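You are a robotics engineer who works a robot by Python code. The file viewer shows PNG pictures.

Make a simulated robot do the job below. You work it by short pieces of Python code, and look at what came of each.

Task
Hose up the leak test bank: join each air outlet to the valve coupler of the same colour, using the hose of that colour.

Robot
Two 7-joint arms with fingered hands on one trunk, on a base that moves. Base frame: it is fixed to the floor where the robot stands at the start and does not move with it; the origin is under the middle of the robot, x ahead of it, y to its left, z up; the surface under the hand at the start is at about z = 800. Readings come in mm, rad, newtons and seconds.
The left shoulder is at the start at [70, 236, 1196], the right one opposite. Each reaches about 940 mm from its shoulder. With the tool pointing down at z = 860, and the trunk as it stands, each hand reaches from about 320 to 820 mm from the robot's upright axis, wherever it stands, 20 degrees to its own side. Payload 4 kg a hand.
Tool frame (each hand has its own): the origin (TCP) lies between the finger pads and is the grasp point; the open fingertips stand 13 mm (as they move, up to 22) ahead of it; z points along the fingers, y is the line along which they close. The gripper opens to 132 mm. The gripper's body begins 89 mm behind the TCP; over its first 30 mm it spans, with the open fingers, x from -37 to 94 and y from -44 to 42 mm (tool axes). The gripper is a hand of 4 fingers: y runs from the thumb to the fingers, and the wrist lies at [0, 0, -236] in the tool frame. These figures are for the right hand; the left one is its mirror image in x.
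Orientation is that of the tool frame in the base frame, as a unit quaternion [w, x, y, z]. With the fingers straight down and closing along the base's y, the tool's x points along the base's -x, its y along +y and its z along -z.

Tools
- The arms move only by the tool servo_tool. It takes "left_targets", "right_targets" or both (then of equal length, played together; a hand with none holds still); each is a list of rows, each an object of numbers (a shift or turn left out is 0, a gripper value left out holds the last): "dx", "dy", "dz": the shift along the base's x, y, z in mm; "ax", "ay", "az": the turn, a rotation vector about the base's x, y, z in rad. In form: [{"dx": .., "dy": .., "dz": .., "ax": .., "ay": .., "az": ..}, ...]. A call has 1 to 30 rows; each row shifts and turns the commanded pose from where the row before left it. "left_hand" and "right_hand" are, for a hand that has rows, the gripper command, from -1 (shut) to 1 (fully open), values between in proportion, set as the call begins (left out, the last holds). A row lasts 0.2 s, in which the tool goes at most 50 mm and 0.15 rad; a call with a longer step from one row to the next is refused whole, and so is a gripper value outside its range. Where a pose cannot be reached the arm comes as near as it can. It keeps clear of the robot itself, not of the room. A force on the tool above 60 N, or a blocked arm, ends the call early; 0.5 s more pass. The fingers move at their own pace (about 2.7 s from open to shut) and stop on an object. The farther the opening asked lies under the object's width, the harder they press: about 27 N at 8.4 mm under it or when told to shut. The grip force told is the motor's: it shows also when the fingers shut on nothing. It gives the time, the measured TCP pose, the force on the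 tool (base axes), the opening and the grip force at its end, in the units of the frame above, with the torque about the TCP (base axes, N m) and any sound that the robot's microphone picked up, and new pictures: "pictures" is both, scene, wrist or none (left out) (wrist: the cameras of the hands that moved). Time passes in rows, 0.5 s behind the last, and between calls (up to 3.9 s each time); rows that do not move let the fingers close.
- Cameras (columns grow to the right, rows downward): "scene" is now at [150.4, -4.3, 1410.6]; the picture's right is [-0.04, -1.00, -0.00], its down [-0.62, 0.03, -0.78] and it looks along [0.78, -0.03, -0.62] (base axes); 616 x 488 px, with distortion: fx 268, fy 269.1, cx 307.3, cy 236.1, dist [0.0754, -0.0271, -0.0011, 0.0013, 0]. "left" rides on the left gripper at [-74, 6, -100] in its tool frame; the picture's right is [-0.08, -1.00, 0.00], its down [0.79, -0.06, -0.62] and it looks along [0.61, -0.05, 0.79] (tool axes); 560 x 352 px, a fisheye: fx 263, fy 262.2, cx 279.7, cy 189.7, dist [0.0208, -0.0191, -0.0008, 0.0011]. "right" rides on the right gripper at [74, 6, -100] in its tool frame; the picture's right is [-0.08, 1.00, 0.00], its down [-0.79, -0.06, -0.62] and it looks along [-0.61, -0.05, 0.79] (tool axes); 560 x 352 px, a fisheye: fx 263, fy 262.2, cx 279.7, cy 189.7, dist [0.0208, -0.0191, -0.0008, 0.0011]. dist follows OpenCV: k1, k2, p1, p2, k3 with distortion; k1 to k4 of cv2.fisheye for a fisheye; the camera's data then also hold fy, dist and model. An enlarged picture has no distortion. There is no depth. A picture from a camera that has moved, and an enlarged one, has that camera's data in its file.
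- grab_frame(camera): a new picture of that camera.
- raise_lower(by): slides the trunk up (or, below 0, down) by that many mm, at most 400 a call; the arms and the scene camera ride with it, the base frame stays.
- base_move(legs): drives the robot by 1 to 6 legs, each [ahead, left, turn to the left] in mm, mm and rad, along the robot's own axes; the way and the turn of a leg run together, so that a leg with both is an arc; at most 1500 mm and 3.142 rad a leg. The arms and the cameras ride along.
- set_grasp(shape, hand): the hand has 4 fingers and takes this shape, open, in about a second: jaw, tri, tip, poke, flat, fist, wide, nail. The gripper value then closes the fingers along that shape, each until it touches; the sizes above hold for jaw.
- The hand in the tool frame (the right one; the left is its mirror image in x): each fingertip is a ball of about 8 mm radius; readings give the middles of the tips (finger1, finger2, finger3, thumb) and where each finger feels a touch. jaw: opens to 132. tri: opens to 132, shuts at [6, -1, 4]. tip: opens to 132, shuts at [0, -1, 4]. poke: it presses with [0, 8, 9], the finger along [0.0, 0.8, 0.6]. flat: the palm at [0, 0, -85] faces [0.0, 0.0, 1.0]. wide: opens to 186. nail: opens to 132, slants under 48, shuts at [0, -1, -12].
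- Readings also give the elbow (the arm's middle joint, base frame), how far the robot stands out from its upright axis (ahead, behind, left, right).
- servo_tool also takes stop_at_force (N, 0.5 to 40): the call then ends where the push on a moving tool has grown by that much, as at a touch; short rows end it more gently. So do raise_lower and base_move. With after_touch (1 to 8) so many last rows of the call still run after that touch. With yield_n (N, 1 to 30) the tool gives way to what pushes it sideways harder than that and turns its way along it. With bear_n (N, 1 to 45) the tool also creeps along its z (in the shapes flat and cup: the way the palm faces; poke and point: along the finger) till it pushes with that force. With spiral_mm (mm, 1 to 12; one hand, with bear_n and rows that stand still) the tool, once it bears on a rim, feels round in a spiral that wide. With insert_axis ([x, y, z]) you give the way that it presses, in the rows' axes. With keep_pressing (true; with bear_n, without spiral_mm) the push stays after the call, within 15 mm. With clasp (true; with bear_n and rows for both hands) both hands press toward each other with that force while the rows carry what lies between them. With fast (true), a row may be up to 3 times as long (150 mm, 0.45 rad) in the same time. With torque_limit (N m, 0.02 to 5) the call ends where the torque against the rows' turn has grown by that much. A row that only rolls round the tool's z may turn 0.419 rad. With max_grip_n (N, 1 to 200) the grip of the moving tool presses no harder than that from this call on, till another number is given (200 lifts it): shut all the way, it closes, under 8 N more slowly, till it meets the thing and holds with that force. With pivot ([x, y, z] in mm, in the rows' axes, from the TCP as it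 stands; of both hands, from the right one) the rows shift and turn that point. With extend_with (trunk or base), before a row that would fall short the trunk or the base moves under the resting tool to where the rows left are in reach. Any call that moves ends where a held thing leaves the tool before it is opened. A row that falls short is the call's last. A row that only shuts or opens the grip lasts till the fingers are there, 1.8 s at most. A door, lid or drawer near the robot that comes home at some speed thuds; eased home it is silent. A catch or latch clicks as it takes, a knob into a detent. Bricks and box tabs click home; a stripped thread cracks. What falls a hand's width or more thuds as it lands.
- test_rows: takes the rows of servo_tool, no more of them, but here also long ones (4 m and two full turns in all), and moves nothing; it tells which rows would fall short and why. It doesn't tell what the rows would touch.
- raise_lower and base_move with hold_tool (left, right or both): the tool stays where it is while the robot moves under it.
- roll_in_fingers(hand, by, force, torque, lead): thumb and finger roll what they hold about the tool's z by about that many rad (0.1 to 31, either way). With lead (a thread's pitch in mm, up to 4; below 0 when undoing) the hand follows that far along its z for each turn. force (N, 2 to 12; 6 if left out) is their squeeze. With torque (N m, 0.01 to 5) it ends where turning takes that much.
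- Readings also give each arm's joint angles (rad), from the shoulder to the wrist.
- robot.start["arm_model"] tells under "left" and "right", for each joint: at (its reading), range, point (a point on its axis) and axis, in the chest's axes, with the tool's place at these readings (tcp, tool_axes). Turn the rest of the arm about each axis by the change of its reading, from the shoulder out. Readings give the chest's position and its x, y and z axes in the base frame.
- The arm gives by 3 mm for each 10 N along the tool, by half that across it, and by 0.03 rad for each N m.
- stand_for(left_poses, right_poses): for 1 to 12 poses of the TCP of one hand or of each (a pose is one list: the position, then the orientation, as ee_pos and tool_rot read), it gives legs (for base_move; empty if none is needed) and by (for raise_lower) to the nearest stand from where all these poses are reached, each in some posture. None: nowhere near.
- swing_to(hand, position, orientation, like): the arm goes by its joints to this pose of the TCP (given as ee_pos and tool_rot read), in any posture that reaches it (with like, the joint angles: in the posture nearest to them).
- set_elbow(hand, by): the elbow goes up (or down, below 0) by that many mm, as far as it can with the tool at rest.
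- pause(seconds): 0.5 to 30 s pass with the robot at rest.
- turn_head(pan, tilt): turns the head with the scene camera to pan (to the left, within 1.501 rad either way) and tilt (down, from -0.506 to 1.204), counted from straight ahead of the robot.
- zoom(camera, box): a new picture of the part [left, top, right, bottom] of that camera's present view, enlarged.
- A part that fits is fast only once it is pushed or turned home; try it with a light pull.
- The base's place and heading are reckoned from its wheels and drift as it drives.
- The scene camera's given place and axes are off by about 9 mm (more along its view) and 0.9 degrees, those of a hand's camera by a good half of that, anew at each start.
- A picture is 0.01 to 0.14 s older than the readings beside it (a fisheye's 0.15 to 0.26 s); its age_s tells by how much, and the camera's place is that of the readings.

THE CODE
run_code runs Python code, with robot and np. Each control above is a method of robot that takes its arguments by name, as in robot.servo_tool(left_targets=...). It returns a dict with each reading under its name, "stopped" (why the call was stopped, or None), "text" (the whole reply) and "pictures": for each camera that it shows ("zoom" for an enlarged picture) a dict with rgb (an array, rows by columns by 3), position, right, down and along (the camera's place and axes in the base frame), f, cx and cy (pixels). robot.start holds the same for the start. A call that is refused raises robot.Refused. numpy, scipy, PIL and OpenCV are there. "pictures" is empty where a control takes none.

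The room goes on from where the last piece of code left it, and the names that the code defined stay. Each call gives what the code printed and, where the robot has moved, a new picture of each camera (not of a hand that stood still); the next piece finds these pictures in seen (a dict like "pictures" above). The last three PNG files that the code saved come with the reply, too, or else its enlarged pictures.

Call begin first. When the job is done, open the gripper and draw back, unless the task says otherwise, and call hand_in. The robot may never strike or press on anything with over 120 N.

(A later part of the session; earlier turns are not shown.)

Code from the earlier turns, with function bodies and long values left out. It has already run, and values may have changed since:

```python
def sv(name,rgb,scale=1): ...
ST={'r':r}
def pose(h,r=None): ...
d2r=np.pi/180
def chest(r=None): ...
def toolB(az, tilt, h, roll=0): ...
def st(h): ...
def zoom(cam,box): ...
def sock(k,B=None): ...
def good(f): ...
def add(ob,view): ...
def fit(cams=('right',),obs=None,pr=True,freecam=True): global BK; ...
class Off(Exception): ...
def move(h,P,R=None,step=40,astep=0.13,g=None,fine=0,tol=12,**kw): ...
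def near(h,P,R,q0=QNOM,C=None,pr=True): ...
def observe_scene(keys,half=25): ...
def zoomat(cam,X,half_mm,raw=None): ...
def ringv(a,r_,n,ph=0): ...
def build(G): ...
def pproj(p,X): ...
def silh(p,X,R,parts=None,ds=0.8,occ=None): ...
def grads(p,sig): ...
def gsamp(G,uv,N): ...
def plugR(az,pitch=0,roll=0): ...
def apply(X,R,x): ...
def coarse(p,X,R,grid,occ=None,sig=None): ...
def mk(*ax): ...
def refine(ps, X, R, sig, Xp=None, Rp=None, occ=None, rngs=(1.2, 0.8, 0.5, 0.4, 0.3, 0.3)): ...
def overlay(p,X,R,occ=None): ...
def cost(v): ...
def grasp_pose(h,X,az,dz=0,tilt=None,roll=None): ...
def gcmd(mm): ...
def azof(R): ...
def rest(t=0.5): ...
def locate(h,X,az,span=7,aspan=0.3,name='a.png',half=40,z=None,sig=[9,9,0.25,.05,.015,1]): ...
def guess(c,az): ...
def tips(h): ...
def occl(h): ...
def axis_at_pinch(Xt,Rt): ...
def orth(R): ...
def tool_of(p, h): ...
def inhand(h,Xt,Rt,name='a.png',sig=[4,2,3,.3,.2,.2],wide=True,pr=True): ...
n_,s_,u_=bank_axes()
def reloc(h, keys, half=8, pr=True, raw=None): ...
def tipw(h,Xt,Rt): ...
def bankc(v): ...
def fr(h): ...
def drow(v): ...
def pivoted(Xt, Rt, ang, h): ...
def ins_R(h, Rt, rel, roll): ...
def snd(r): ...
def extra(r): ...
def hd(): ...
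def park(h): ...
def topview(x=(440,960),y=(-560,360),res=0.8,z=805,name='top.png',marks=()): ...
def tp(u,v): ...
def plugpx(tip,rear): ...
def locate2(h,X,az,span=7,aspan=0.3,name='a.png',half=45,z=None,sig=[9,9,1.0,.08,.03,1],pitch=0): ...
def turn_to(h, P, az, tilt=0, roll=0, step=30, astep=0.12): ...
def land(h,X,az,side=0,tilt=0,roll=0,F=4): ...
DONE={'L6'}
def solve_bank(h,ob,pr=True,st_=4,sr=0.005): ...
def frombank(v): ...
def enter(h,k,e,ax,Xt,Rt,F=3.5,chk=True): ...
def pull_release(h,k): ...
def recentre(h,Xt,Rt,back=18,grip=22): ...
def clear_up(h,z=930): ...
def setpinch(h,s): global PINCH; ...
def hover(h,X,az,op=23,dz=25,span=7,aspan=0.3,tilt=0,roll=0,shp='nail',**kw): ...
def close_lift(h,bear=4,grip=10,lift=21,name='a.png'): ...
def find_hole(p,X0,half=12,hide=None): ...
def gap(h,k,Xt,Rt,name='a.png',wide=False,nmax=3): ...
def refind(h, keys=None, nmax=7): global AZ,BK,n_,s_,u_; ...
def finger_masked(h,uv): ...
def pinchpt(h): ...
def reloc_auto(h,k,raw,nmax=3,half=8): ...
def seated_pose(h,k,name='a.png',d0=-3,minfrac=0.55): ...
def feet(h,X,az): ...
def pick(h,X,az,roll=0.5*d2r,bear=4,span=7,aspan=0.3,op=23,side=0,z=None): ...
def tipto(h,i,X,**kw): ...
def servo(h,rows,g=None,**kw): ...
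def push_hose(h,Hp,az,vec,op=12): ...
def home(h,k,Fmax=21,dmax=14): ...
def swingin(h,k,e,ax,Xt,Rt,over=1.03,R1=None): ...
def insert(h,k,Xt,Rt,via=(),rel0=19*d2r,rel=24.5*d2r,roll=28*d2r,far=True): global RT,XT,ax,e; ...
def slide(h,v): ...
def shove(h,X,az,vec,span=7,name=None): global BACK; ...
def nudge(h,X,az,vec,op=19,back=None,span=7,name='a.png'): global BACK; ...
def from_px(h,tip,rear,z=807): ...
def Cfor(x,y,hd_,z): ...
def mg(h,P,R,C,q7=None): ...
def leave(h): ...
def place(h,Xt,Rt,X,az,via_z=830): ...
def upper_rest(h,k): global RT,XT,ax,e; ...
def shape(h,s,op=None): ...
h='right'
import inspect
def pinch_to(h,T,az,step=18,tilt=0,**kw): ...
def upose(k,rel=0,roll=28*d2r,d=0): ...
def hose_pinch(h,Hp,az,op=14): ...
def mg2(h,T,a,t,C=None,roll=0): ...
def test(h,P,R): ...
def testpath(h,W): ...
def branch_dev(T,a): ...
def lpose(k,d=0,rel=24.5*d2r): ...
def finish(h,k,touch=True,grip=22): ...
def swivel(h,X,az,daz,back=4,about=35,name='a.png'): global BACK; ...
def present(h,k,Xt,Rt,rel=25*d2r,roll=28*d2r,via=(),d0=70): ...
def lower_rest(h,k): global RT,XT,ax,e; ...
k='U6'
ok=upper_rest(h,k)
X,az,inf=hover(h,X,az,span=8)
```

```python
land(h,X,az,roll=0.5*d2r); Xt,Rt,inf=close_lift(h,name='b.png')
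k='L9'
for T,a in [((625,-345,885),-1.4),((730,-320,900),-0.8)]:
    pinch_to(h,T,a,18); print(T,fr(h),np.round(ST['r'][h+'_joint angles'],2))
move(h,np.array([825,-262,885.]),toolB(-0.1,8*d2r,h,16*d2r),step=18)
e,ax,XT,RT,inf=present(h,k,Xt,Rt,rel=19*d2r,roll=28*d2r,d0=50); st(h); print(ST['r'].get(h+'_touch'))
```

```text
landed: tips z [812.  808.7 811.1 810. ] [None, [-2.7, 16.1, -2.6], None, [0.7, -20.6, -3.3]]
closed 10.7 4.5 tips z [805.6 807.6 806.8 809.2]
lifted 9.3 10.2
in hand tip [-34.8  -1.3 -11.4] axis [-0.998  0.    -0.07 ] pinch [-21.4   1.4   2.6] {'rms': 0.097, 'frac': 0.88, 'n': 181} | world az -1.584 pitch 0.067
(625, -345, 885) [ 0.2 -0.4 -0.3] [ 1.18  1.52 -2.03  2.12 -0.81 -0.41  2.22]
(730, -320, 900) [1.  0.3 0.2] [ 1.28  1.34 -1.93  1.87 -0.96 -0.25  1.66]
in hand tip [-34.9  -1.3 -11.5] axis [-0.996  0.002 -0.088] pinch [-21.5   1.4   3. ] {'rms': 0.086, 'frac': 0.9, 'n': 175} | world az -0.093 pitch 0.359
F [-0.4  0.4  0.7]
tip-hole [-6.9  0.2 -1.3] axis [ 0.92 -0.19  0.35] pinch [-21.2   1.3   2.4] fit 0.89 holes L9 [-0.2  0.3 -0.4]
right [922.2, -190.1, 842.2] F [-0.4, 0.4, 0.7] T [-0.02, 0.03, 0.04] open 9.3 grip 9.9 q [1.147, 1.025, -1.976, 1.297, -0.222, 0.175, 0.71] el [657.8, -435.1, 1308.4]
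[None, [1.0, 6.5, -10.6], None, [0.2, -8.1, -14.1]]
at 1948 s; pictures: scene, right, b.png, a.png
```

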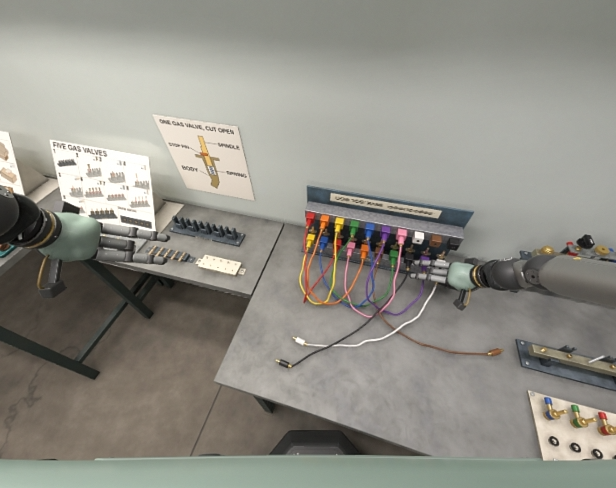

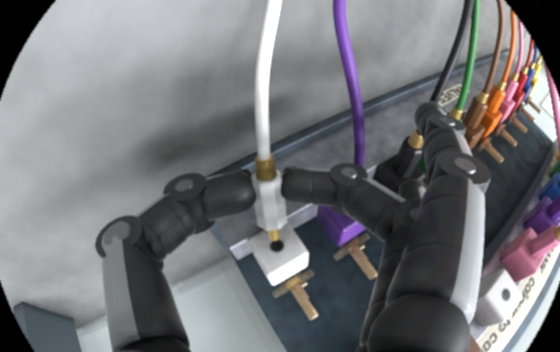

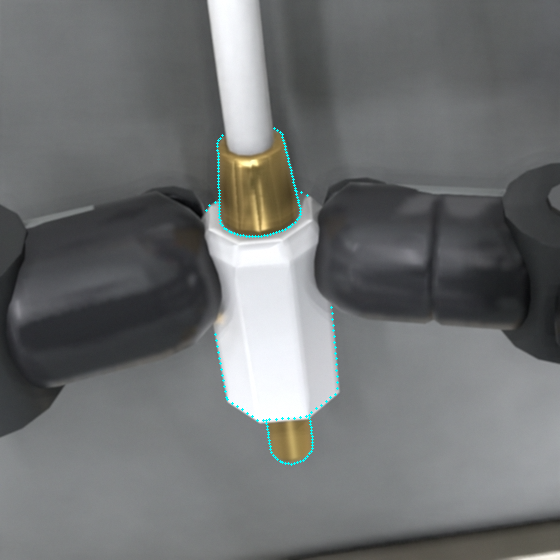

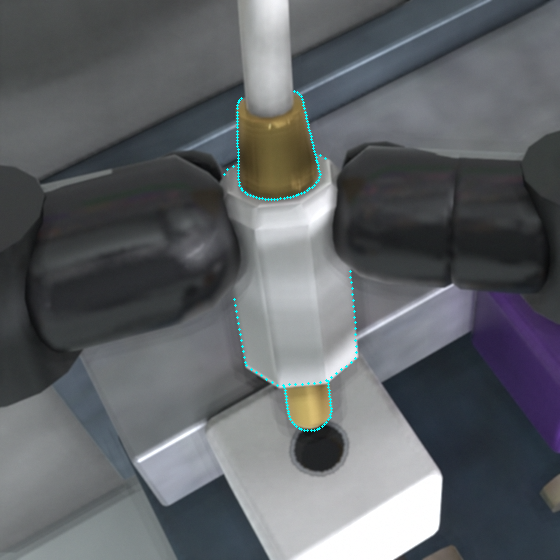

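```python
ok=lower_rest(h,k); print(ok,DONE)
```

```text
tip-hole [-6.3  0.2  0.5] axis [ 0.92 -0.19  0.35] pinch [-21.3   1.4   2.6] fit 0.87 holes L9 [0.1 0.2 0.3]
advanced [11.4  1.   0.6] F [-2.5 -0.1  0.3] free
tip-hole [ 3.5  1.8 -0.9] axis [ 0.93 -0.17  0.34] pinch [-21.3   1.4   2.9] fit 0.95 holes  [0. 0. 0.]
swung [ 3.5 -6.7 12.9] [-2.7  1.6 -1.2] [-2.   1.4 -1.9] 8.8
shoulder-face [-3.1  1.3 -1.1] axis [ 1.   -0.   -0.02] fit 0.83 pinch [-22.5   1.1   3.6]
['heard: snap']
push 0.1:-0 0.3:4 0.7:6 1.0:6 1.1:7 1.6:9 2.1:11 4.1:12 6.3:9* 8.9:11 9.0:13 9.2:15 open 7.7 SNAP
pull -0.2:-7.9 -0.3:-5.6 -0.5:-3.3 -0.6:-2.3 -0.8:-3.1 -2.5:-1.1 -2.5:-1.5
Traceback (most recent call last):
  File "code213", line 1, in <module>
    ok=lower_rest(h,k); print(ok,DONE)
  File "code190", line 7, in lower_rest
    return finish(h,k)
  File "code182", line 11, in finish
    if ok: pull_release(h,k)
           ~~~~~~~~~~~~^^^^^
  File "code58", line 21, in pull_release
    if not held: raise Off('pull test unclear')
                 ^^^^^^^^^^^^^^^^^^^^^^^^^^^^^^
Off: pull test unclear
at 1975 s; pictures: scene, right, a.png
```

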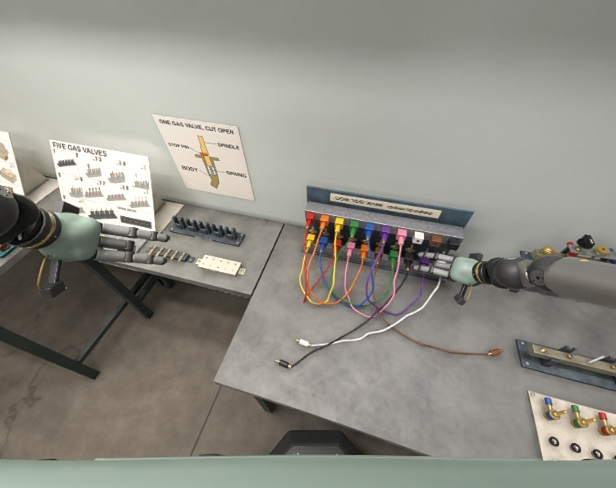

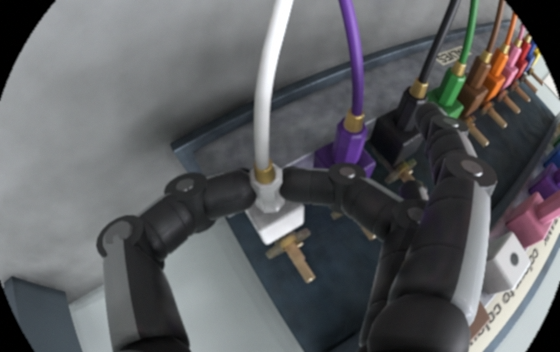

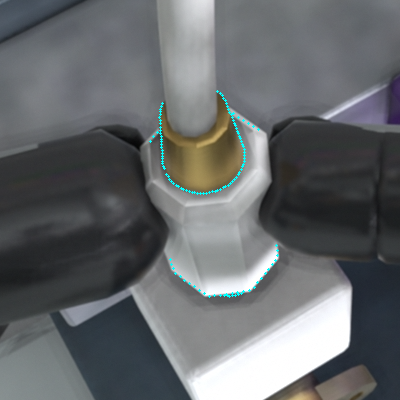

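```python
X2,R2,Xt_,Rt_=seated_pose(h,k,d0=-1,name='b.png',minfrac=0.4)
P0=pose(h)[0].copy(); log=[]
for i in range(6):
    r=servo(h,[drow(-n_*1.0)]+[{}]*3); F=fr(h); log.append('%.1f:%.1f'%(bankc(pose(h)[0]-P0)[0],F[0]))
    if F[0]>2.5: break
print(log,r[h+'_opening'])
X2,R2,Xt_,Rt_=seated_pose(h,k,d0=-1,name='a.png',minfrac=0.4)
```

```text
shoulder-face [2.8 0.8 0.1] axis [ 1.   -0.03  0.  ] fit 0.82 pinch [-21.9  -1.8   4. ]
['-0.2:4.2'] 6.9
shoulder-face [ 3.   0.8 -0. ] axis [ 1.   -0.04  0.01] fit 0.84 pinch [-22.3   1.7   4.2]
at 1976 s; pictures: scene, b.png, a.png
```

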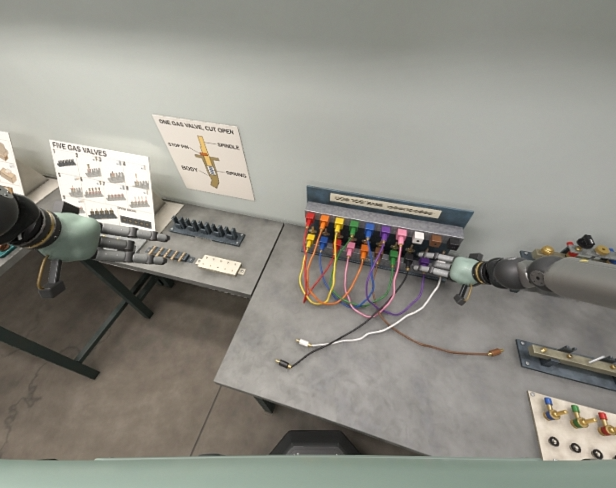

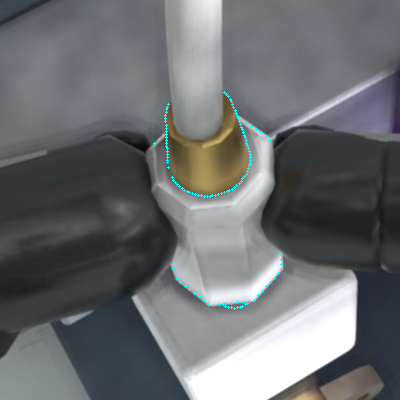

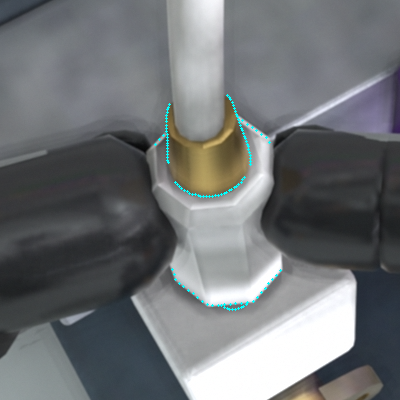

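```python
servo(h,[drow(n_*1.2)]); servo(h,[{}]*4,g=gcmd(26)); Pm,Rm=pose(h)
r=move(h,Pm-Rm[:,2]*32-n_*10,step=8,stop_at_force=5)
if r['stopped']: raise Off('touched on the way out')
DONE.add(k); rest(); sv('a.png',zoomat(h,sock(k)-n_*13,32)['rgb'])
clear_up(h); move(h,[830,-340,980],toolB(-0.1,10*d2r,h),step=35); rest(); st(h)
im=topview()
```

```text
right [832.4, -338.7, 979.9] F [-0.4, -0.3, 0.2] T [0.0, 0.01, -0.03] open 26.6 grip 0.0 q [1.419, 1.405, -1.778, 1.833, -1.114, -0.255, 0.873] el [589.8, -523.3, 1386.5]
at 1986 s; pictures: scene, right, a.png, top.png
```

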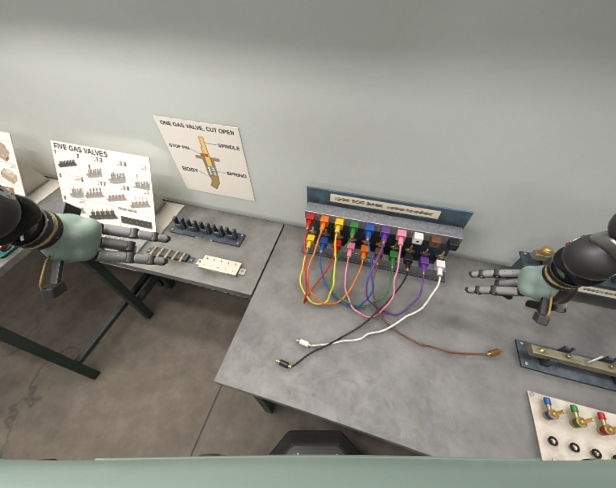

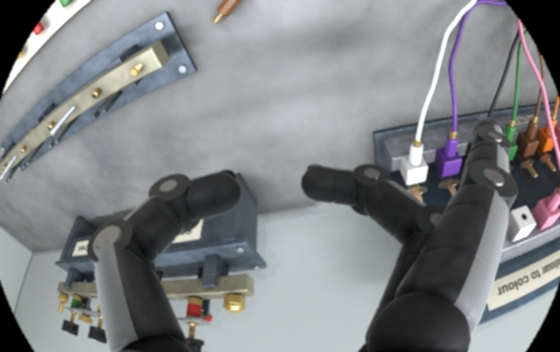

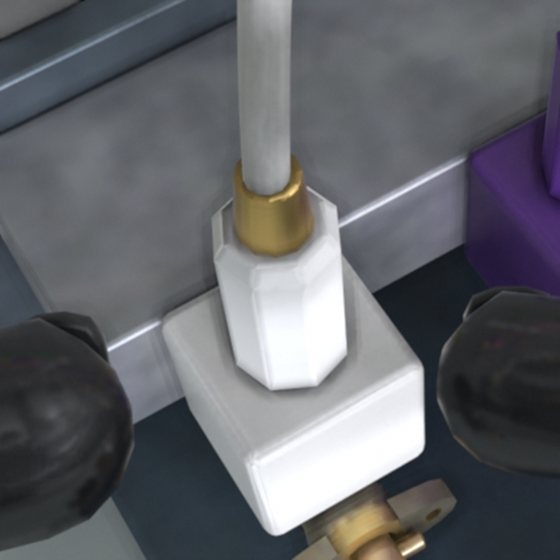

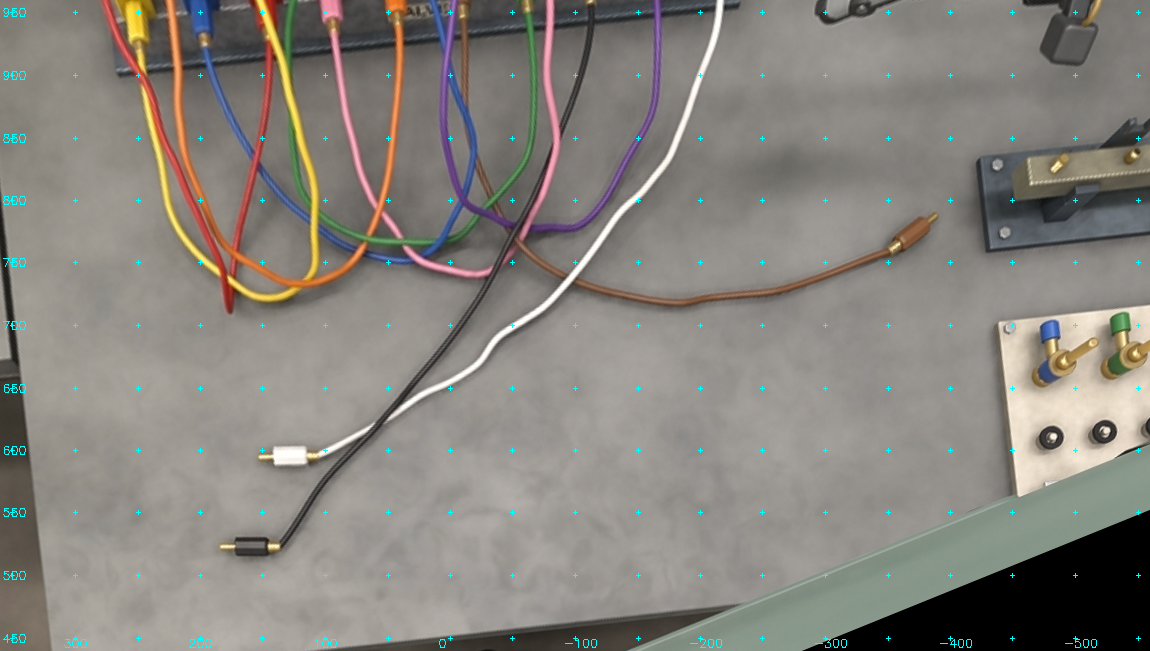

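```python
X,az=plugpx((258,456),(319,456)); print(X,az,feet(h,X,az))
move(h,[680,-100,980],toolB(0.5,0,h),step=35); move(h,[600,90,930],toolB(1.5,0,h),step=35)
X,az,inf=hover(h,X,az,span=8); print(feet(h,X,az)); st(h)
```

```text
[595.2 140.1 807.4] 1.5707963267948966 [array([493., 144.]), array([493.,  98.])]
plug [595.6 139.2 808.4] az 1.593 pitch 0.002 {'rms': 0.06, 'frac': 0.96, 'n': 222} moved [ 0.4 -0.9  1. ]
[array([494., 141.]), array([495.,  95.])]
right [592.6, 121.8, 822.7] F [0.5, 0.3, -0.3] T [-0.01, -0.01, 0.02] open 22.8 grip 0.1 q [1.269, 0.03, -2.091, 1.471, -1.014, -0.251, 0.258] el [682.8, -101.6, 1285.2]
at 1994 s; pictures: scene, right, a.png
```

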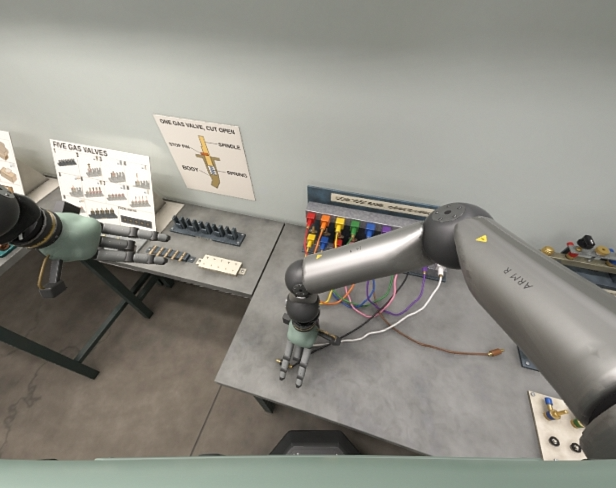

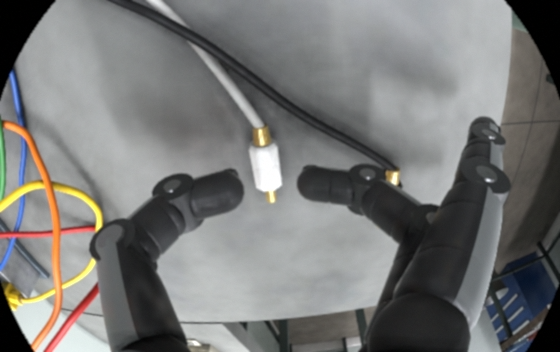

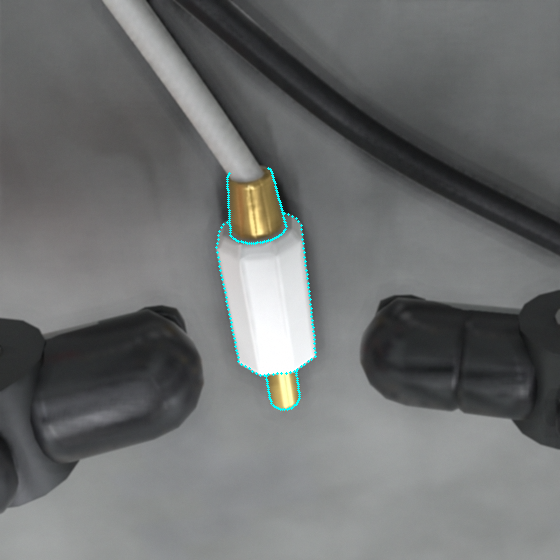

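```python
land(h,X,az,roll=1*d2r); Xt,Rt,inf=close_lift(h,name='b.png')
W=[((610,110,870),1.55),((640,60,950),1.2),((695,-30,1010),0.6),((765,-110,1015),0.11)]
for T,a in W:
    pinch_to(h,T,a,14); print(T,fr(h))
rest(); sv('a.png',zoom('scene',[270,200,530,406])['rgb'],1.5)
```

```text
landed: tips z [812.1 809.2 812.6 809.1] [None, None, None, [0.3, -21.7, -3.2]]
closed 9.9 5.3 tips z [806.4 808.5 806.5 809.3]
lifted 8.6 10.1
in hand tip [-31.6  -1.2 -10.5] axis [-0.998  0.008 -0.061] pinch [-18.1   1.4   2.9] {'rms': 0.102, 'frac': 0.83, 'n': 175} | world az 1.603 pitch 0.054
(610, 110, 870) [-0.3  0.4  0.6]
(640, 60, 950) [ 0.4  0.4 -0.6]
(695, -30, 1010) [-0.  -1.   0.1]
(765, -110, 1015) [-0.4  0.1 -0.5]
at 2011 s; pictures: scene, right, b.png, a.png
```

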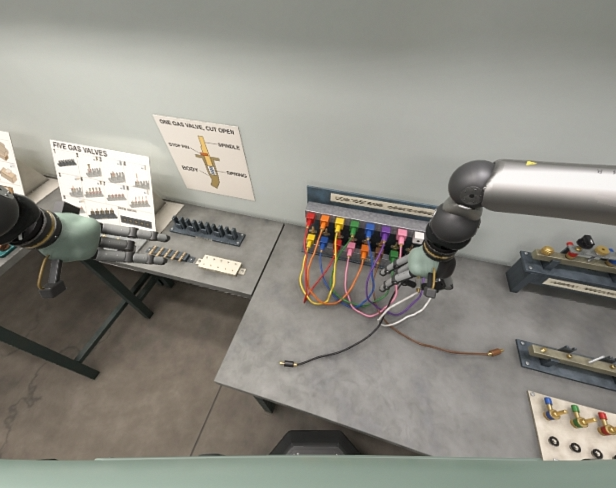

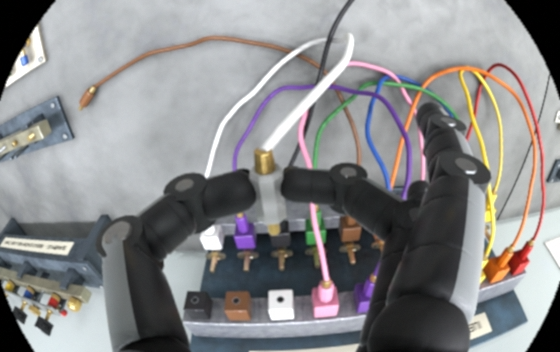

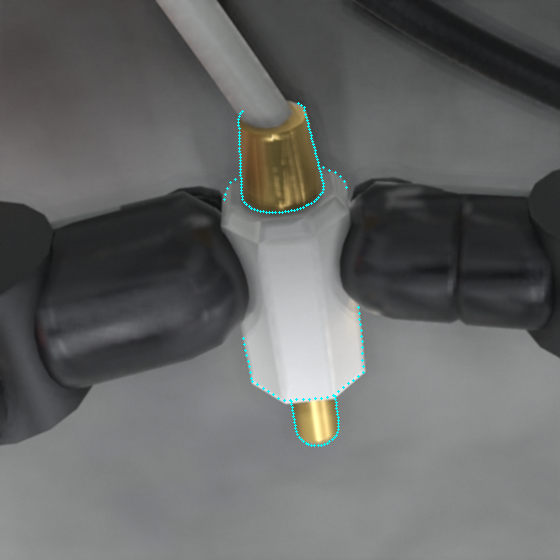

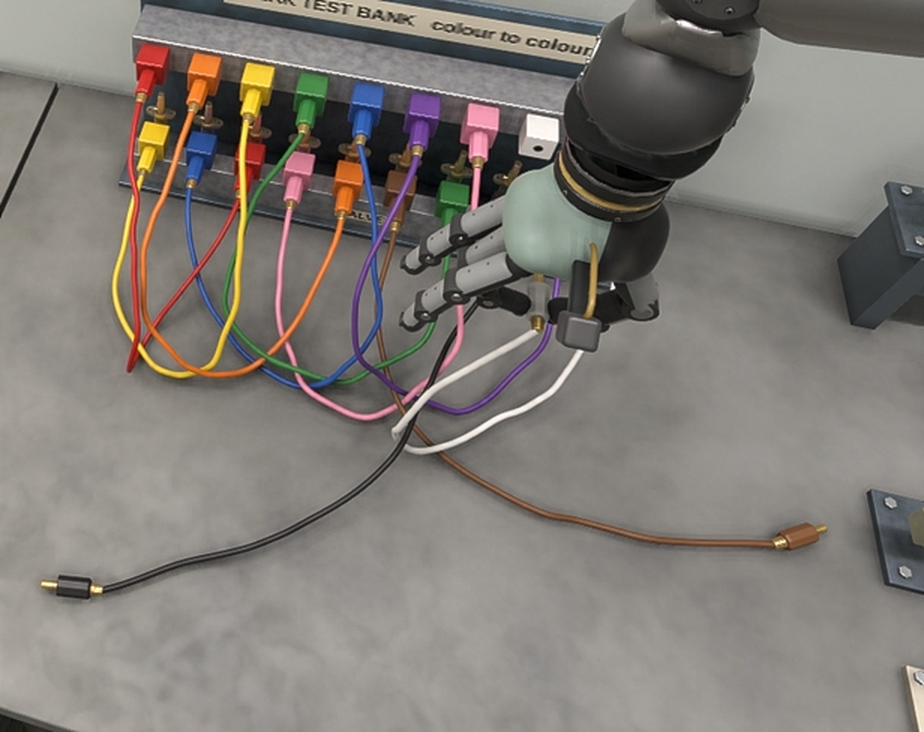

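```python
k='U7'
e,ax,XT,RT,inf=present(h,k,Xt,Rt,rel=0,roll=28*d2r); st(h); print(ST['r'].get(h+'_touch'))
```

```text
in hand tip [-30.9  -1.1 -11.2] axis [-0.998  0.002 -0.058] pinch [-17.6   1.1   2.1] {'rms': 0.103, 'frac': 0.82, 'n': 182} | world az 0.075 pitch 0.050
F [-0.  -0.3  0.2]
tip-hole [-7.  -0.2 -1. ] axis [ 1.   -0.01  0.04] pinch [-17.1   0.9   1.6] fit 0.83 holes U7 [-0.5  1.1 -0.3]
right [911.5, -100.1, 961.1] F [0.0, -0.3, 0.2] T [0.02, 0.03, 0.02] open 7.9 grip 10.4 q [1.417, 0.883, -1.874, 1.267, -0.812, 0.403, 0.747] el [696.3, -384.7, 1363.8]
[None, [0.0, 5.4, -11.0], None, [0.2, -8.8, -12.8]]
at 2017 s; pictures: scene, right, a.png
```

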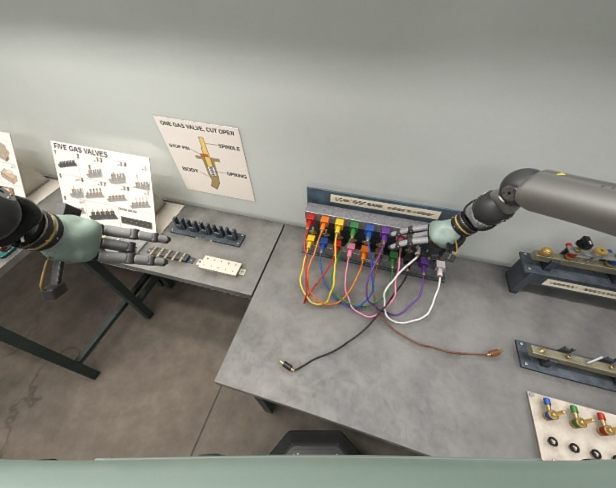

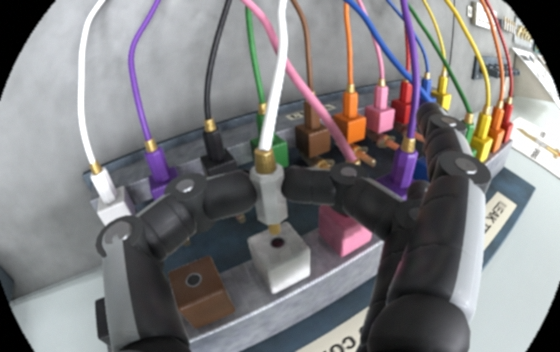

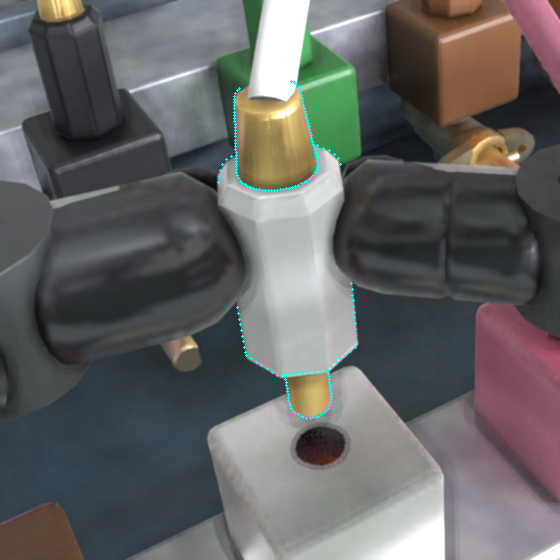

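```python
src=inspect.getsource(pull_release).replace('range(7)','range(11)'); exec(src)
ok=upper_rest(h,k); print(ok,DONE)
```

```text
advanced [12.  -0.6  0.2] F [-0.8  1.8  0.7] stopped
tip-hole [ 5.8  0.3 -0.8] axis [ 1.   -0.    0.05] pinch [-17.1   0.9   1.8] fit 0.84 holes  [0. 0. 0.]
shoulder-face [-7.2 -0.1 -1.3] axis [ 1.   -0.01  0.04] fit 0.85 pinch [-17.1   0.8   1.8]
['heard: snap']
push 1.8:4 2.1:5 2.9:6 3.3:8 3.7:9 5.6:11 4.6:12 5.1:13 8.8:10* 8.4:10 8.7:14 open 7.3 SNAP
pull -0.4:-6.0 -0.6:-3.5 -0.6:-2.1 0.7:1.0 0.6:4.3
True {'U5', 'L2', 'U3', 'L0', 'L6', 'U7', 'U1', 'U2', 'U0', 'L5', 'L3', 'L1', 'L7', 'U6', 'L9', 'U4', 'L8', 'L4'}
at 2046 s; pictures: scene, right, a.png
```

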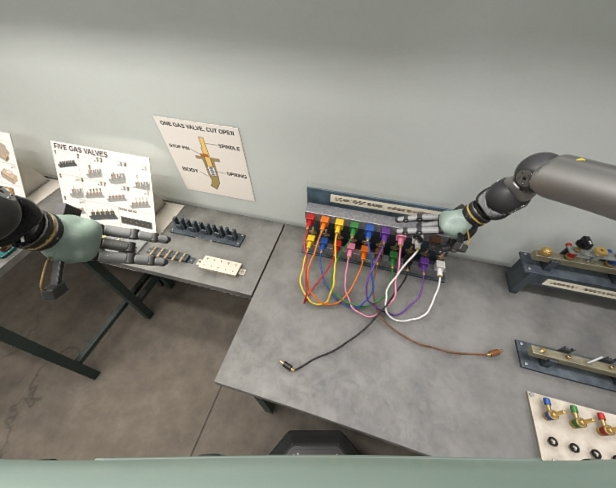

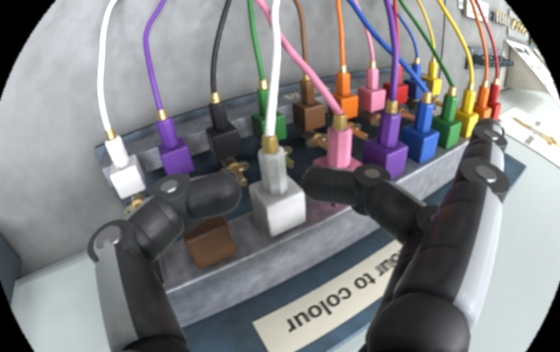

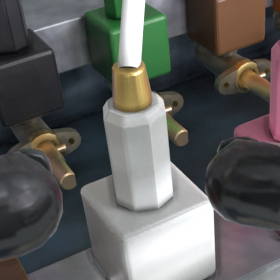

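```python
leave(h); move(h,[820,-280,1010],toolB(0,12*d2r,h),step=35); move(h,[830,-360,980],toolB(-0.2,10*d2r,h),step=35); rest(); st(h)
im=topview()
```

```text
right [830.2, -361.6, 976.7] F [0.1, 0.3, 1.1] T [0.01, 0.0, -0.01] open 26.9 grip 0.0 q [1.553, 1.422, -1.951, 1.812, -1.084, -0.239, 0.939] el [586.2, -528.8, 1397.9]
at 2052 s; pictures: scene, right, top.png
```

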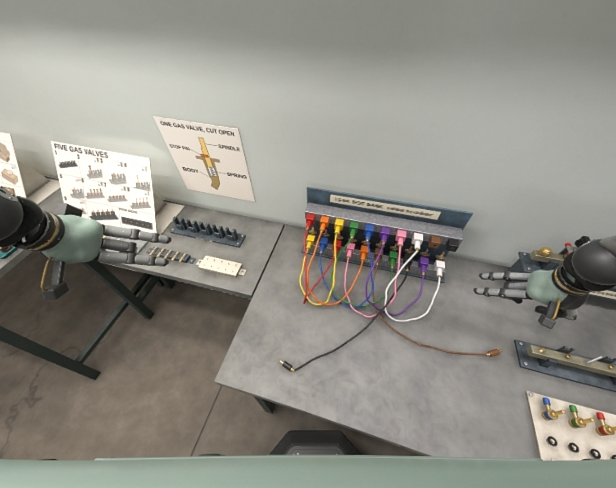

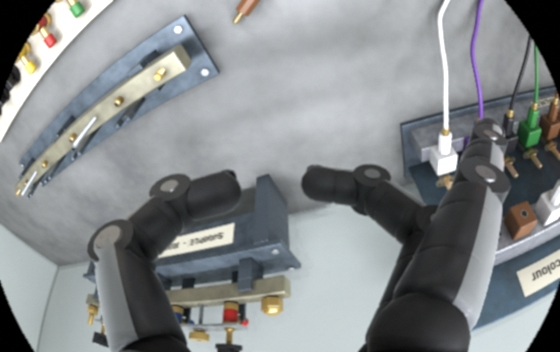

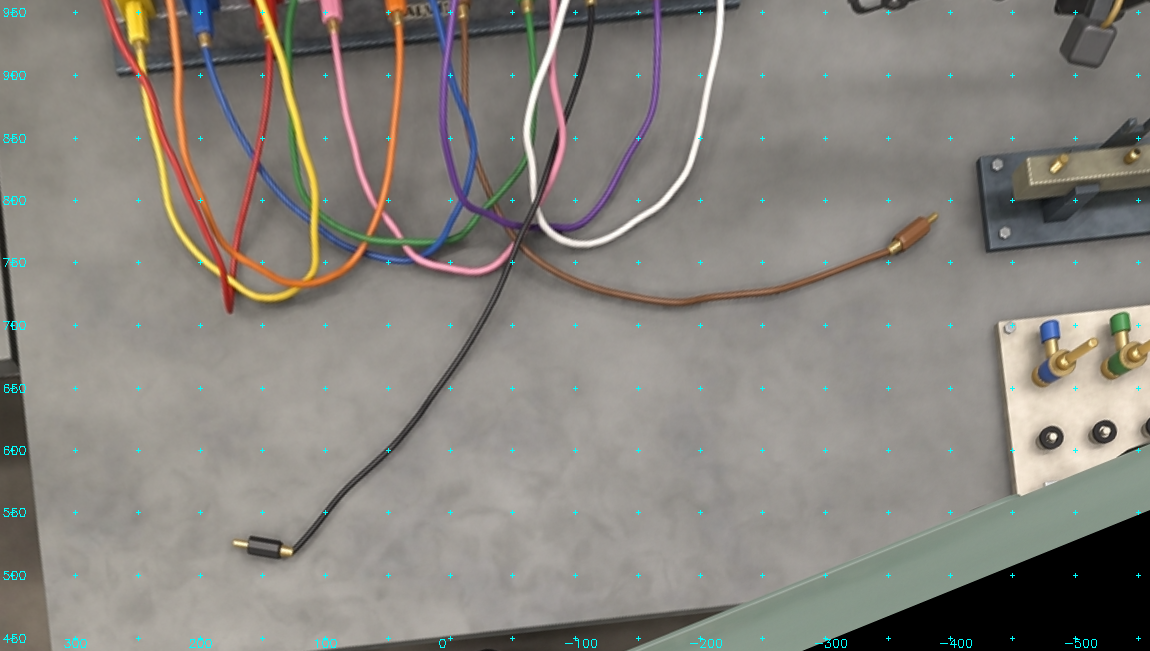

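```python
X,az=plugpx((938,214),(889,250)); print(X,az,feet(h,X,az))
move(h,[780,-350,920],toolB(-0.9,0,h),step=30)
X,az,inf=hover(h,X,az,span=8); print(feet(h,X,az)); st(h)
```

```text
[ 780.854 -379.584  807.4  ] -0.9371633187251528 [array([ 865., -322.]), array([ 838., -285.])]
plug [ 782.5 -376.7  806.6] az -0.913 pitch -0.003 {'rms': 0.052, 'frac': 0.98, 'n': 224} moved [ 1.7  2.9 -0.8]
[array([ 866., -318.]), array([ 838., -281.])]
right [771.9, -364.7, 822.4] F [1.1, -0.5, 0.3] T [0.02, -0.03, 0.03] open 22.7 grip 0.1 q [1.161, 1.222, -1.997, 1.543, -0.75, -0.122, 1.623] el [623.0, -488.3, 1344.3]
at 2057 s; pictures: scene, right, a.png
```

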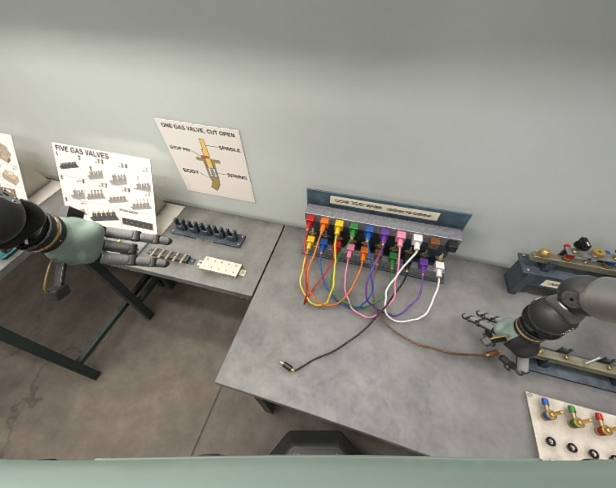

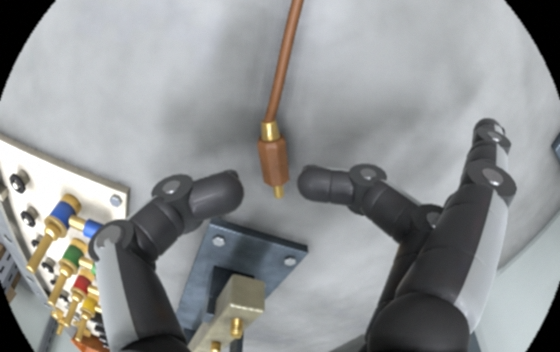

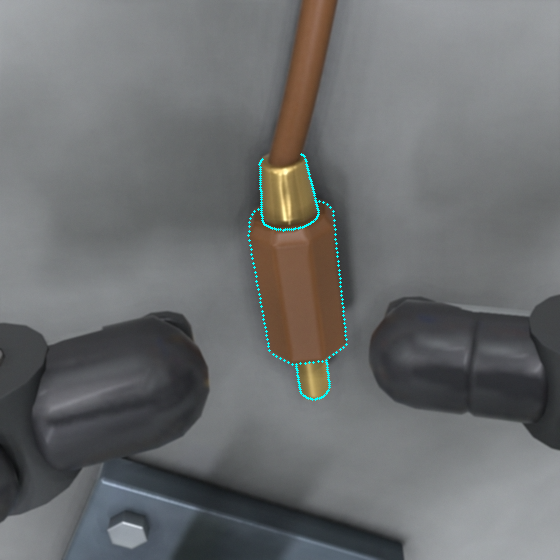

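```python
land(h,X,az,roll=0.5*d2r); Xt,Rt,inf=close_lift(h,name='b.png')
W=[((760,-345,885),-0.85),((725,-270,940),-0.5),((720,-200,995),-0.1),((775,-165,1015),0.11)]
for T,a in W:
    pinch_to(h,T,a,14); print(T,fr(h),np.round(ST['r'][h+'_joint angles'],2))
k='U8'
e,ax,XT,RT,inf=present(h,k,Xt,Rt,rel=0,roll=28*d2r); st(h); print(ST['r'].get(h+'_touch'))
```

```text
landed: tips z [810.9 808.1 808.6 810.1] [None, None, None, [0.3, -21.8, -3.5]]
closed 10.0 5.2 tips z [807.4 809.2 806.1 810.6]
lifted 9.3 10.1
in hand tip [-32.6  -1.3 -10.4] axis [-1.     0.002 -0.014] pinch [-19.3   1.3   1.6] {'rms': 0.053, 'frac': 0.99, 'n': 179} | world az -0.919 pitch 0.014
(760, -345, 885) [ 0.8 -0.3 -1. ] [ 1.28  1.3  -1.98  1.72 -0.9  -0.17  1.61]
(725, -270, 940) [-0.9  0.3 -0.5] [ 1.36  1.28 -1.93  1.98 -1.07 -0.27  1.53]
(720, -200, 995) [ 0.1 -0.3 -0.4] [ 1.47  1.16 -1.84  2.11 -1.27 -0.22  1.42]
(775, -165, 1015) [-0.1 -0.8  0.1] [ 1.56  1.02 -1.86  1.92 -1.29 -0.11  1.17]
in hand tip [-32.8  -1.3 -10.2] axis [-0.999  0.003 -0.034] pinch [-19.4   1.5   2.4] {'rms': 0.1, 'frac': 0.85, 'n': 179} | world az 0.102 pitch 0.028
F [0.1 0.1 0. ]
tip-hole [-7.1 -0.7  0.7] axis [ 1.   -0.01  0.03] pinch [-18.8   1.4   1.9] fit 0.88 holes U8 [ 0.4 -0.   0.5]
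right [914.1, -148.1, 962.4] F [0.1, 0.1, 0.0] T [0.02, 0.01, -0.03] open 8.3 grip 9.7 q [1.37, 0.962, -1.798, 1.237, -0.876, 0.424, 0.634] el [686.7, -409.0, 1356.5]
[None, [-0.5, 4.5, -10.6], None, [-0.3, -8.9, -11.8]]
at 2079 s; pictures: scene, right, b.png, a.png
```

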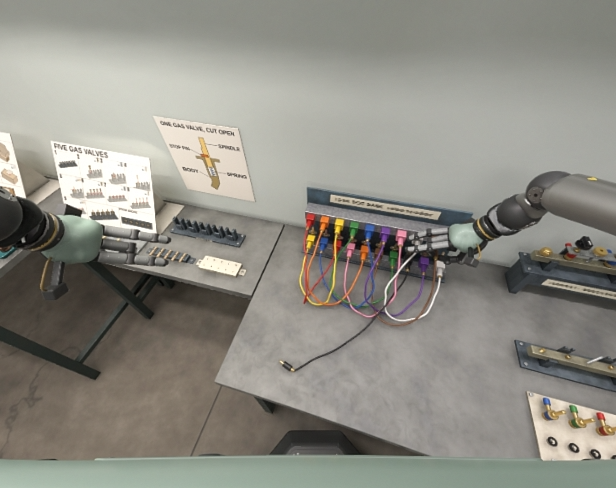

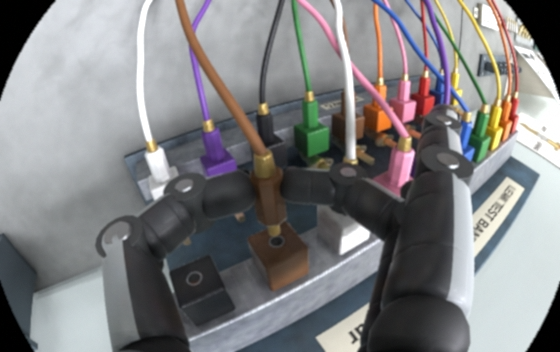

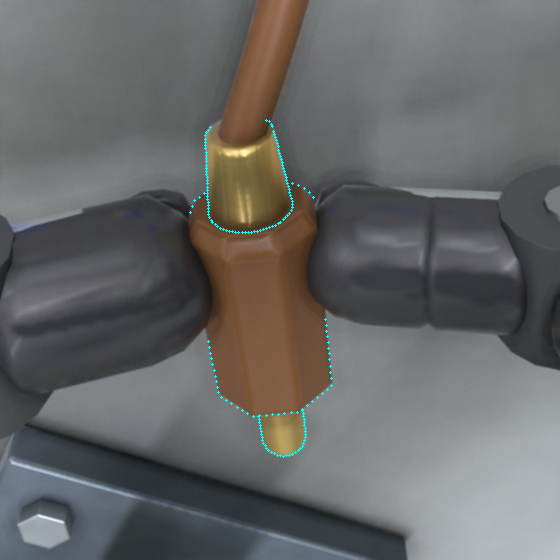

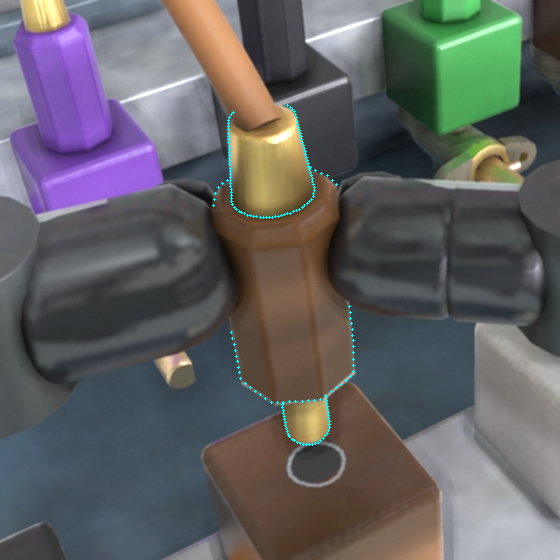

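```python
ok=upper_rest(h,k); print(ok,DONE)
```

```text
advanced [11.6 -1.1  0.4] F [-0.5 -0.6 -0.2] stopped
tip-hole [ 5.6 -0.6  1.1] axis [ 1.   -0.02  0.02] pinch [-18.6   1.3   2.1] fit 0.82 holes  [0. 0. 0.]
shoulder-face [-8.7 -0.1  0.5] axis [ 1.    0.   -0.06] fit 0.78 pinch [-17.6   0.9   1.3]
['heard: snap']
push 0.3:4 2.5:4 3.6:5 4.1:8 4.9:8 5.2:10 6.6:13 8.5:9* 9.2:10 9.1:12 9.3:14 open 7.3 SNAP
pull -0.4:-6.6 -0.6:-3.1 -0.7:-1.6 -1.2:3.8
True {'U5', 'U3', 'L0', 'U7', 'U1', 'U2', 'U0', 'U4', 'L3', 'L7', 'U6', 'L8', 'L2', 'L6', 'U8', 'L1', 'L9', 'L4', 'L5'}
at 2104 s; pictures: scene, right, a.png
```

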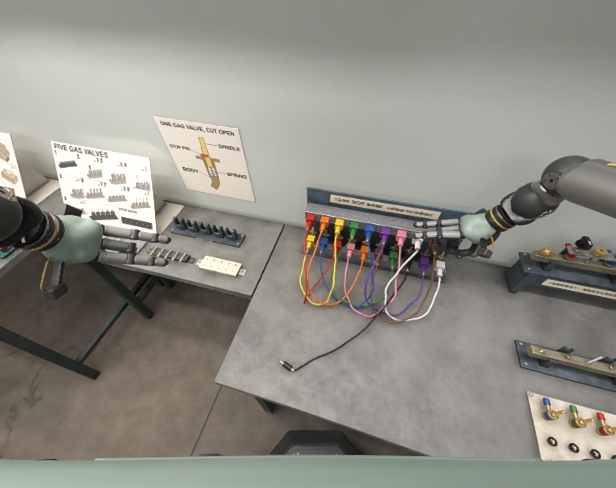

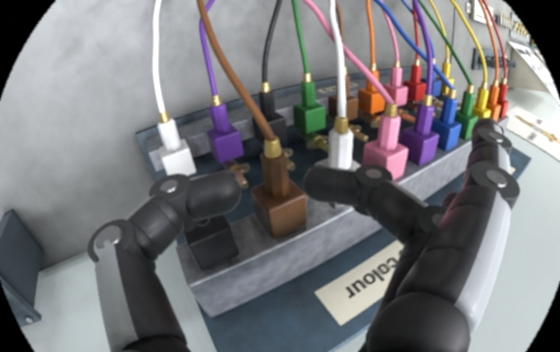

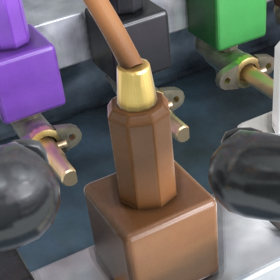

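```python
leave(h); move(h,[740,-170,1030],toolB(0.2,5*d2r,h),step=35); rest()
im=topview()
X,az=plugpx((232,543),(293,552)); print(X,az,feet(h,X,az),mg(h,*grasp_pose(h,X,az,0,0,0),chest()))
move(h,[620,0,970],toolB(0.9,0,h),step=35); move(h,[540,120,920],toolB(1.42,0,h),step=35)
X,az,inf=hover(h,X,az,span=9); print(feet(h,X,az)); st(h)
```

```text
[523.591 160.783 807.4  ] 1.4243121484013368 [array([423., 180.]), array([417., 134.])] 0.3490315829448762
plug [527.  160.5 807. ] az 1.395 pitch 0.037 {'rms': 0.062, 'frac': 0.92, 'n': 220} moved [ 3.4 -0.3 -0.4]
[array([427., 182.]), array([419., 137.])]
right [519.5, 142.3, 825.3] F [0.8, -0.1, 0.3] T [-0.02, 0.0, 0.0] open 23.1 grip 0.0 q [1.225, -0.103, -2.105, 1.508, -1.058, -0.321, 0.581] el [649.8, -64.9, 1278.5]
at 2116 s; pictures: scene, right, top.png, a.png
```

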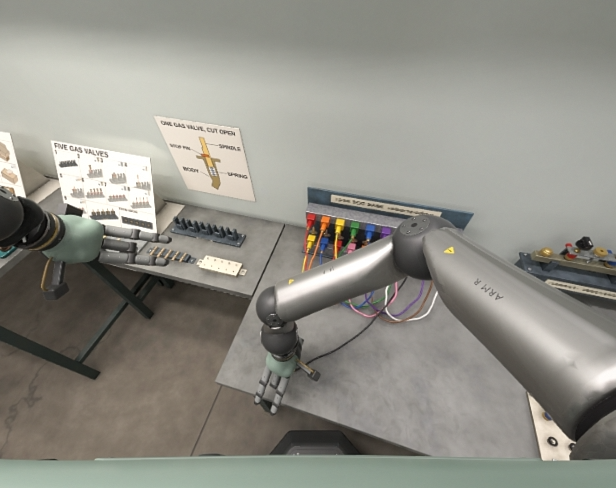

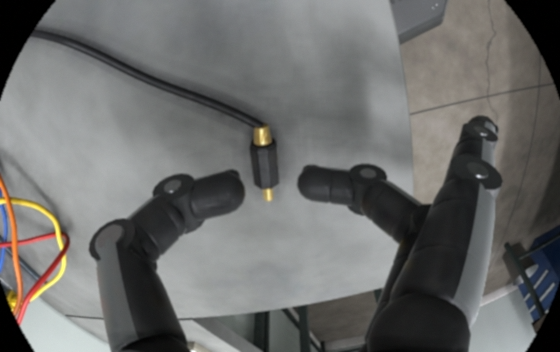

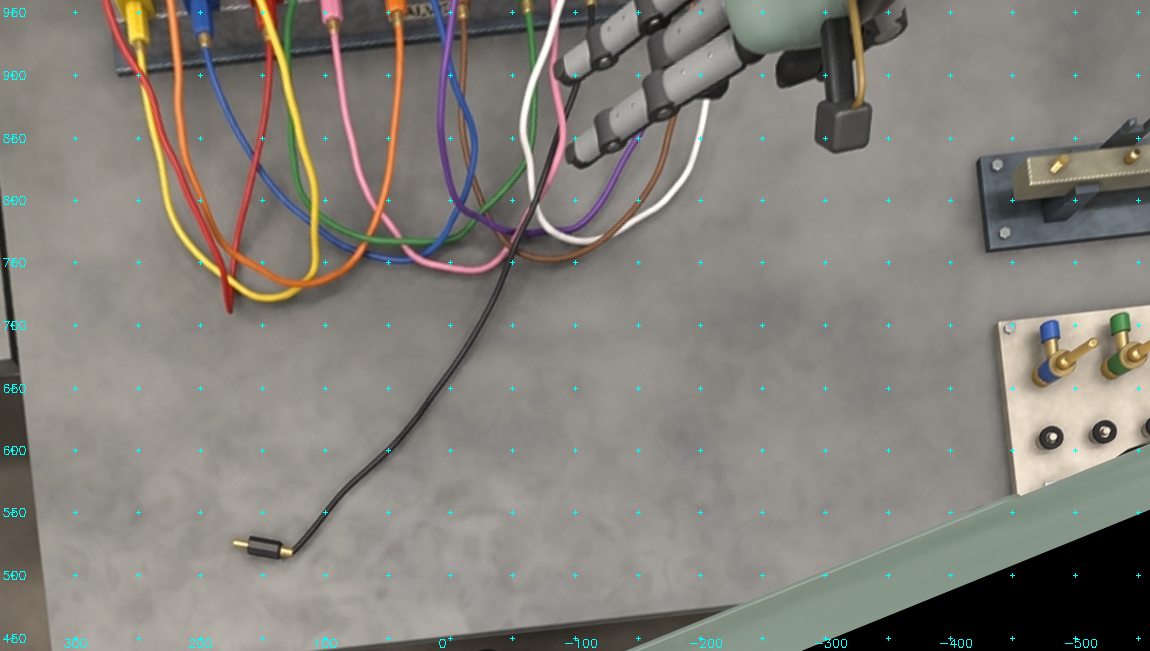

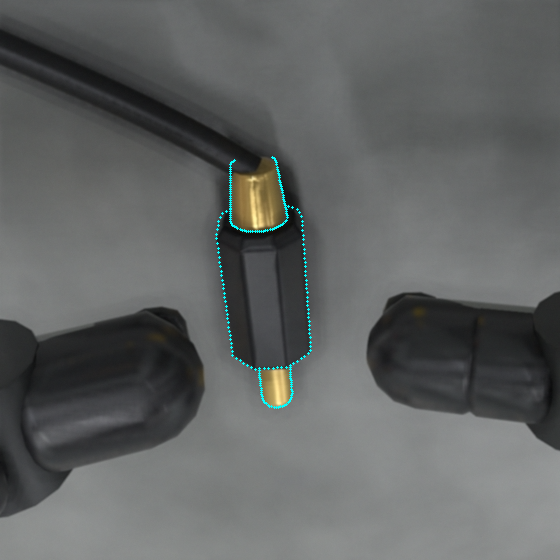

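```python
land(h,X,az,roll=0.5*d2r); Xt,Rt,inf=close_lift(h,name='b.png')
W=[((540,125,880),1.4),((570,20,955),1.0),((630,-105,995),0.4),((705,-185,1005),0.1),((780,-212,1010),0.11)]
for T,a in W:
    pinch_to(h,T,a,14); print(T,fr(h),np.round(ST['r'][h+'_joint angles'],2))
    if np.linalg.norm(fr(h))>4: break
rest(); sv('a.png',zoom('scene',[270,180,530,386])['rgb'],1.5)
```

```text
landed: tips z [808.8 809.9 811.4 810.7] [None, [-3.2, 14.7, -3.2], None, [0.7, -20.2, -2.9]]
closed 10.2 4.7 tips z [799.8 807.8 805.  809.1]
lifted 8.7 10.6
in hand tip [-34.   -4.3 -10.1] axis [-0.995 -0.086 -0.044] pinch [-20.8   1.2   3. ] {'rms': 0.075, 'frac': 0.94, 'n': 177} | world az 1.312 pitch 0.041
(540, 125, 880) [0.  0.3 0.3] [ 1.3   0.01 -2.04  1.66 -1.12 -0.31  0.63]
(570, 20, 955) [ 0.2  0.4 -0.3] [ 1.42  0.34 -1.95  2.08 -1.25 -0.33  1.11]
(630, -105, 995) [-0.7  0.5  0.8] [ 1.51  0.81 -1.95  2.27 -1.27 -0.3   1.41]
(705, -185, 1005) [-0.3  0.3 -0.4] [ 1.58  1.11 -1.96  2.17 -1.25 -0.21  1.31]
(780, -212, 1010) [-0.6  0.7 -0.2] [ 1.61  1.12 -1.93  1.92 -1.25 -0.1   1.06]
at 2136 s; pictures: scene, right, b.png, a.png
```

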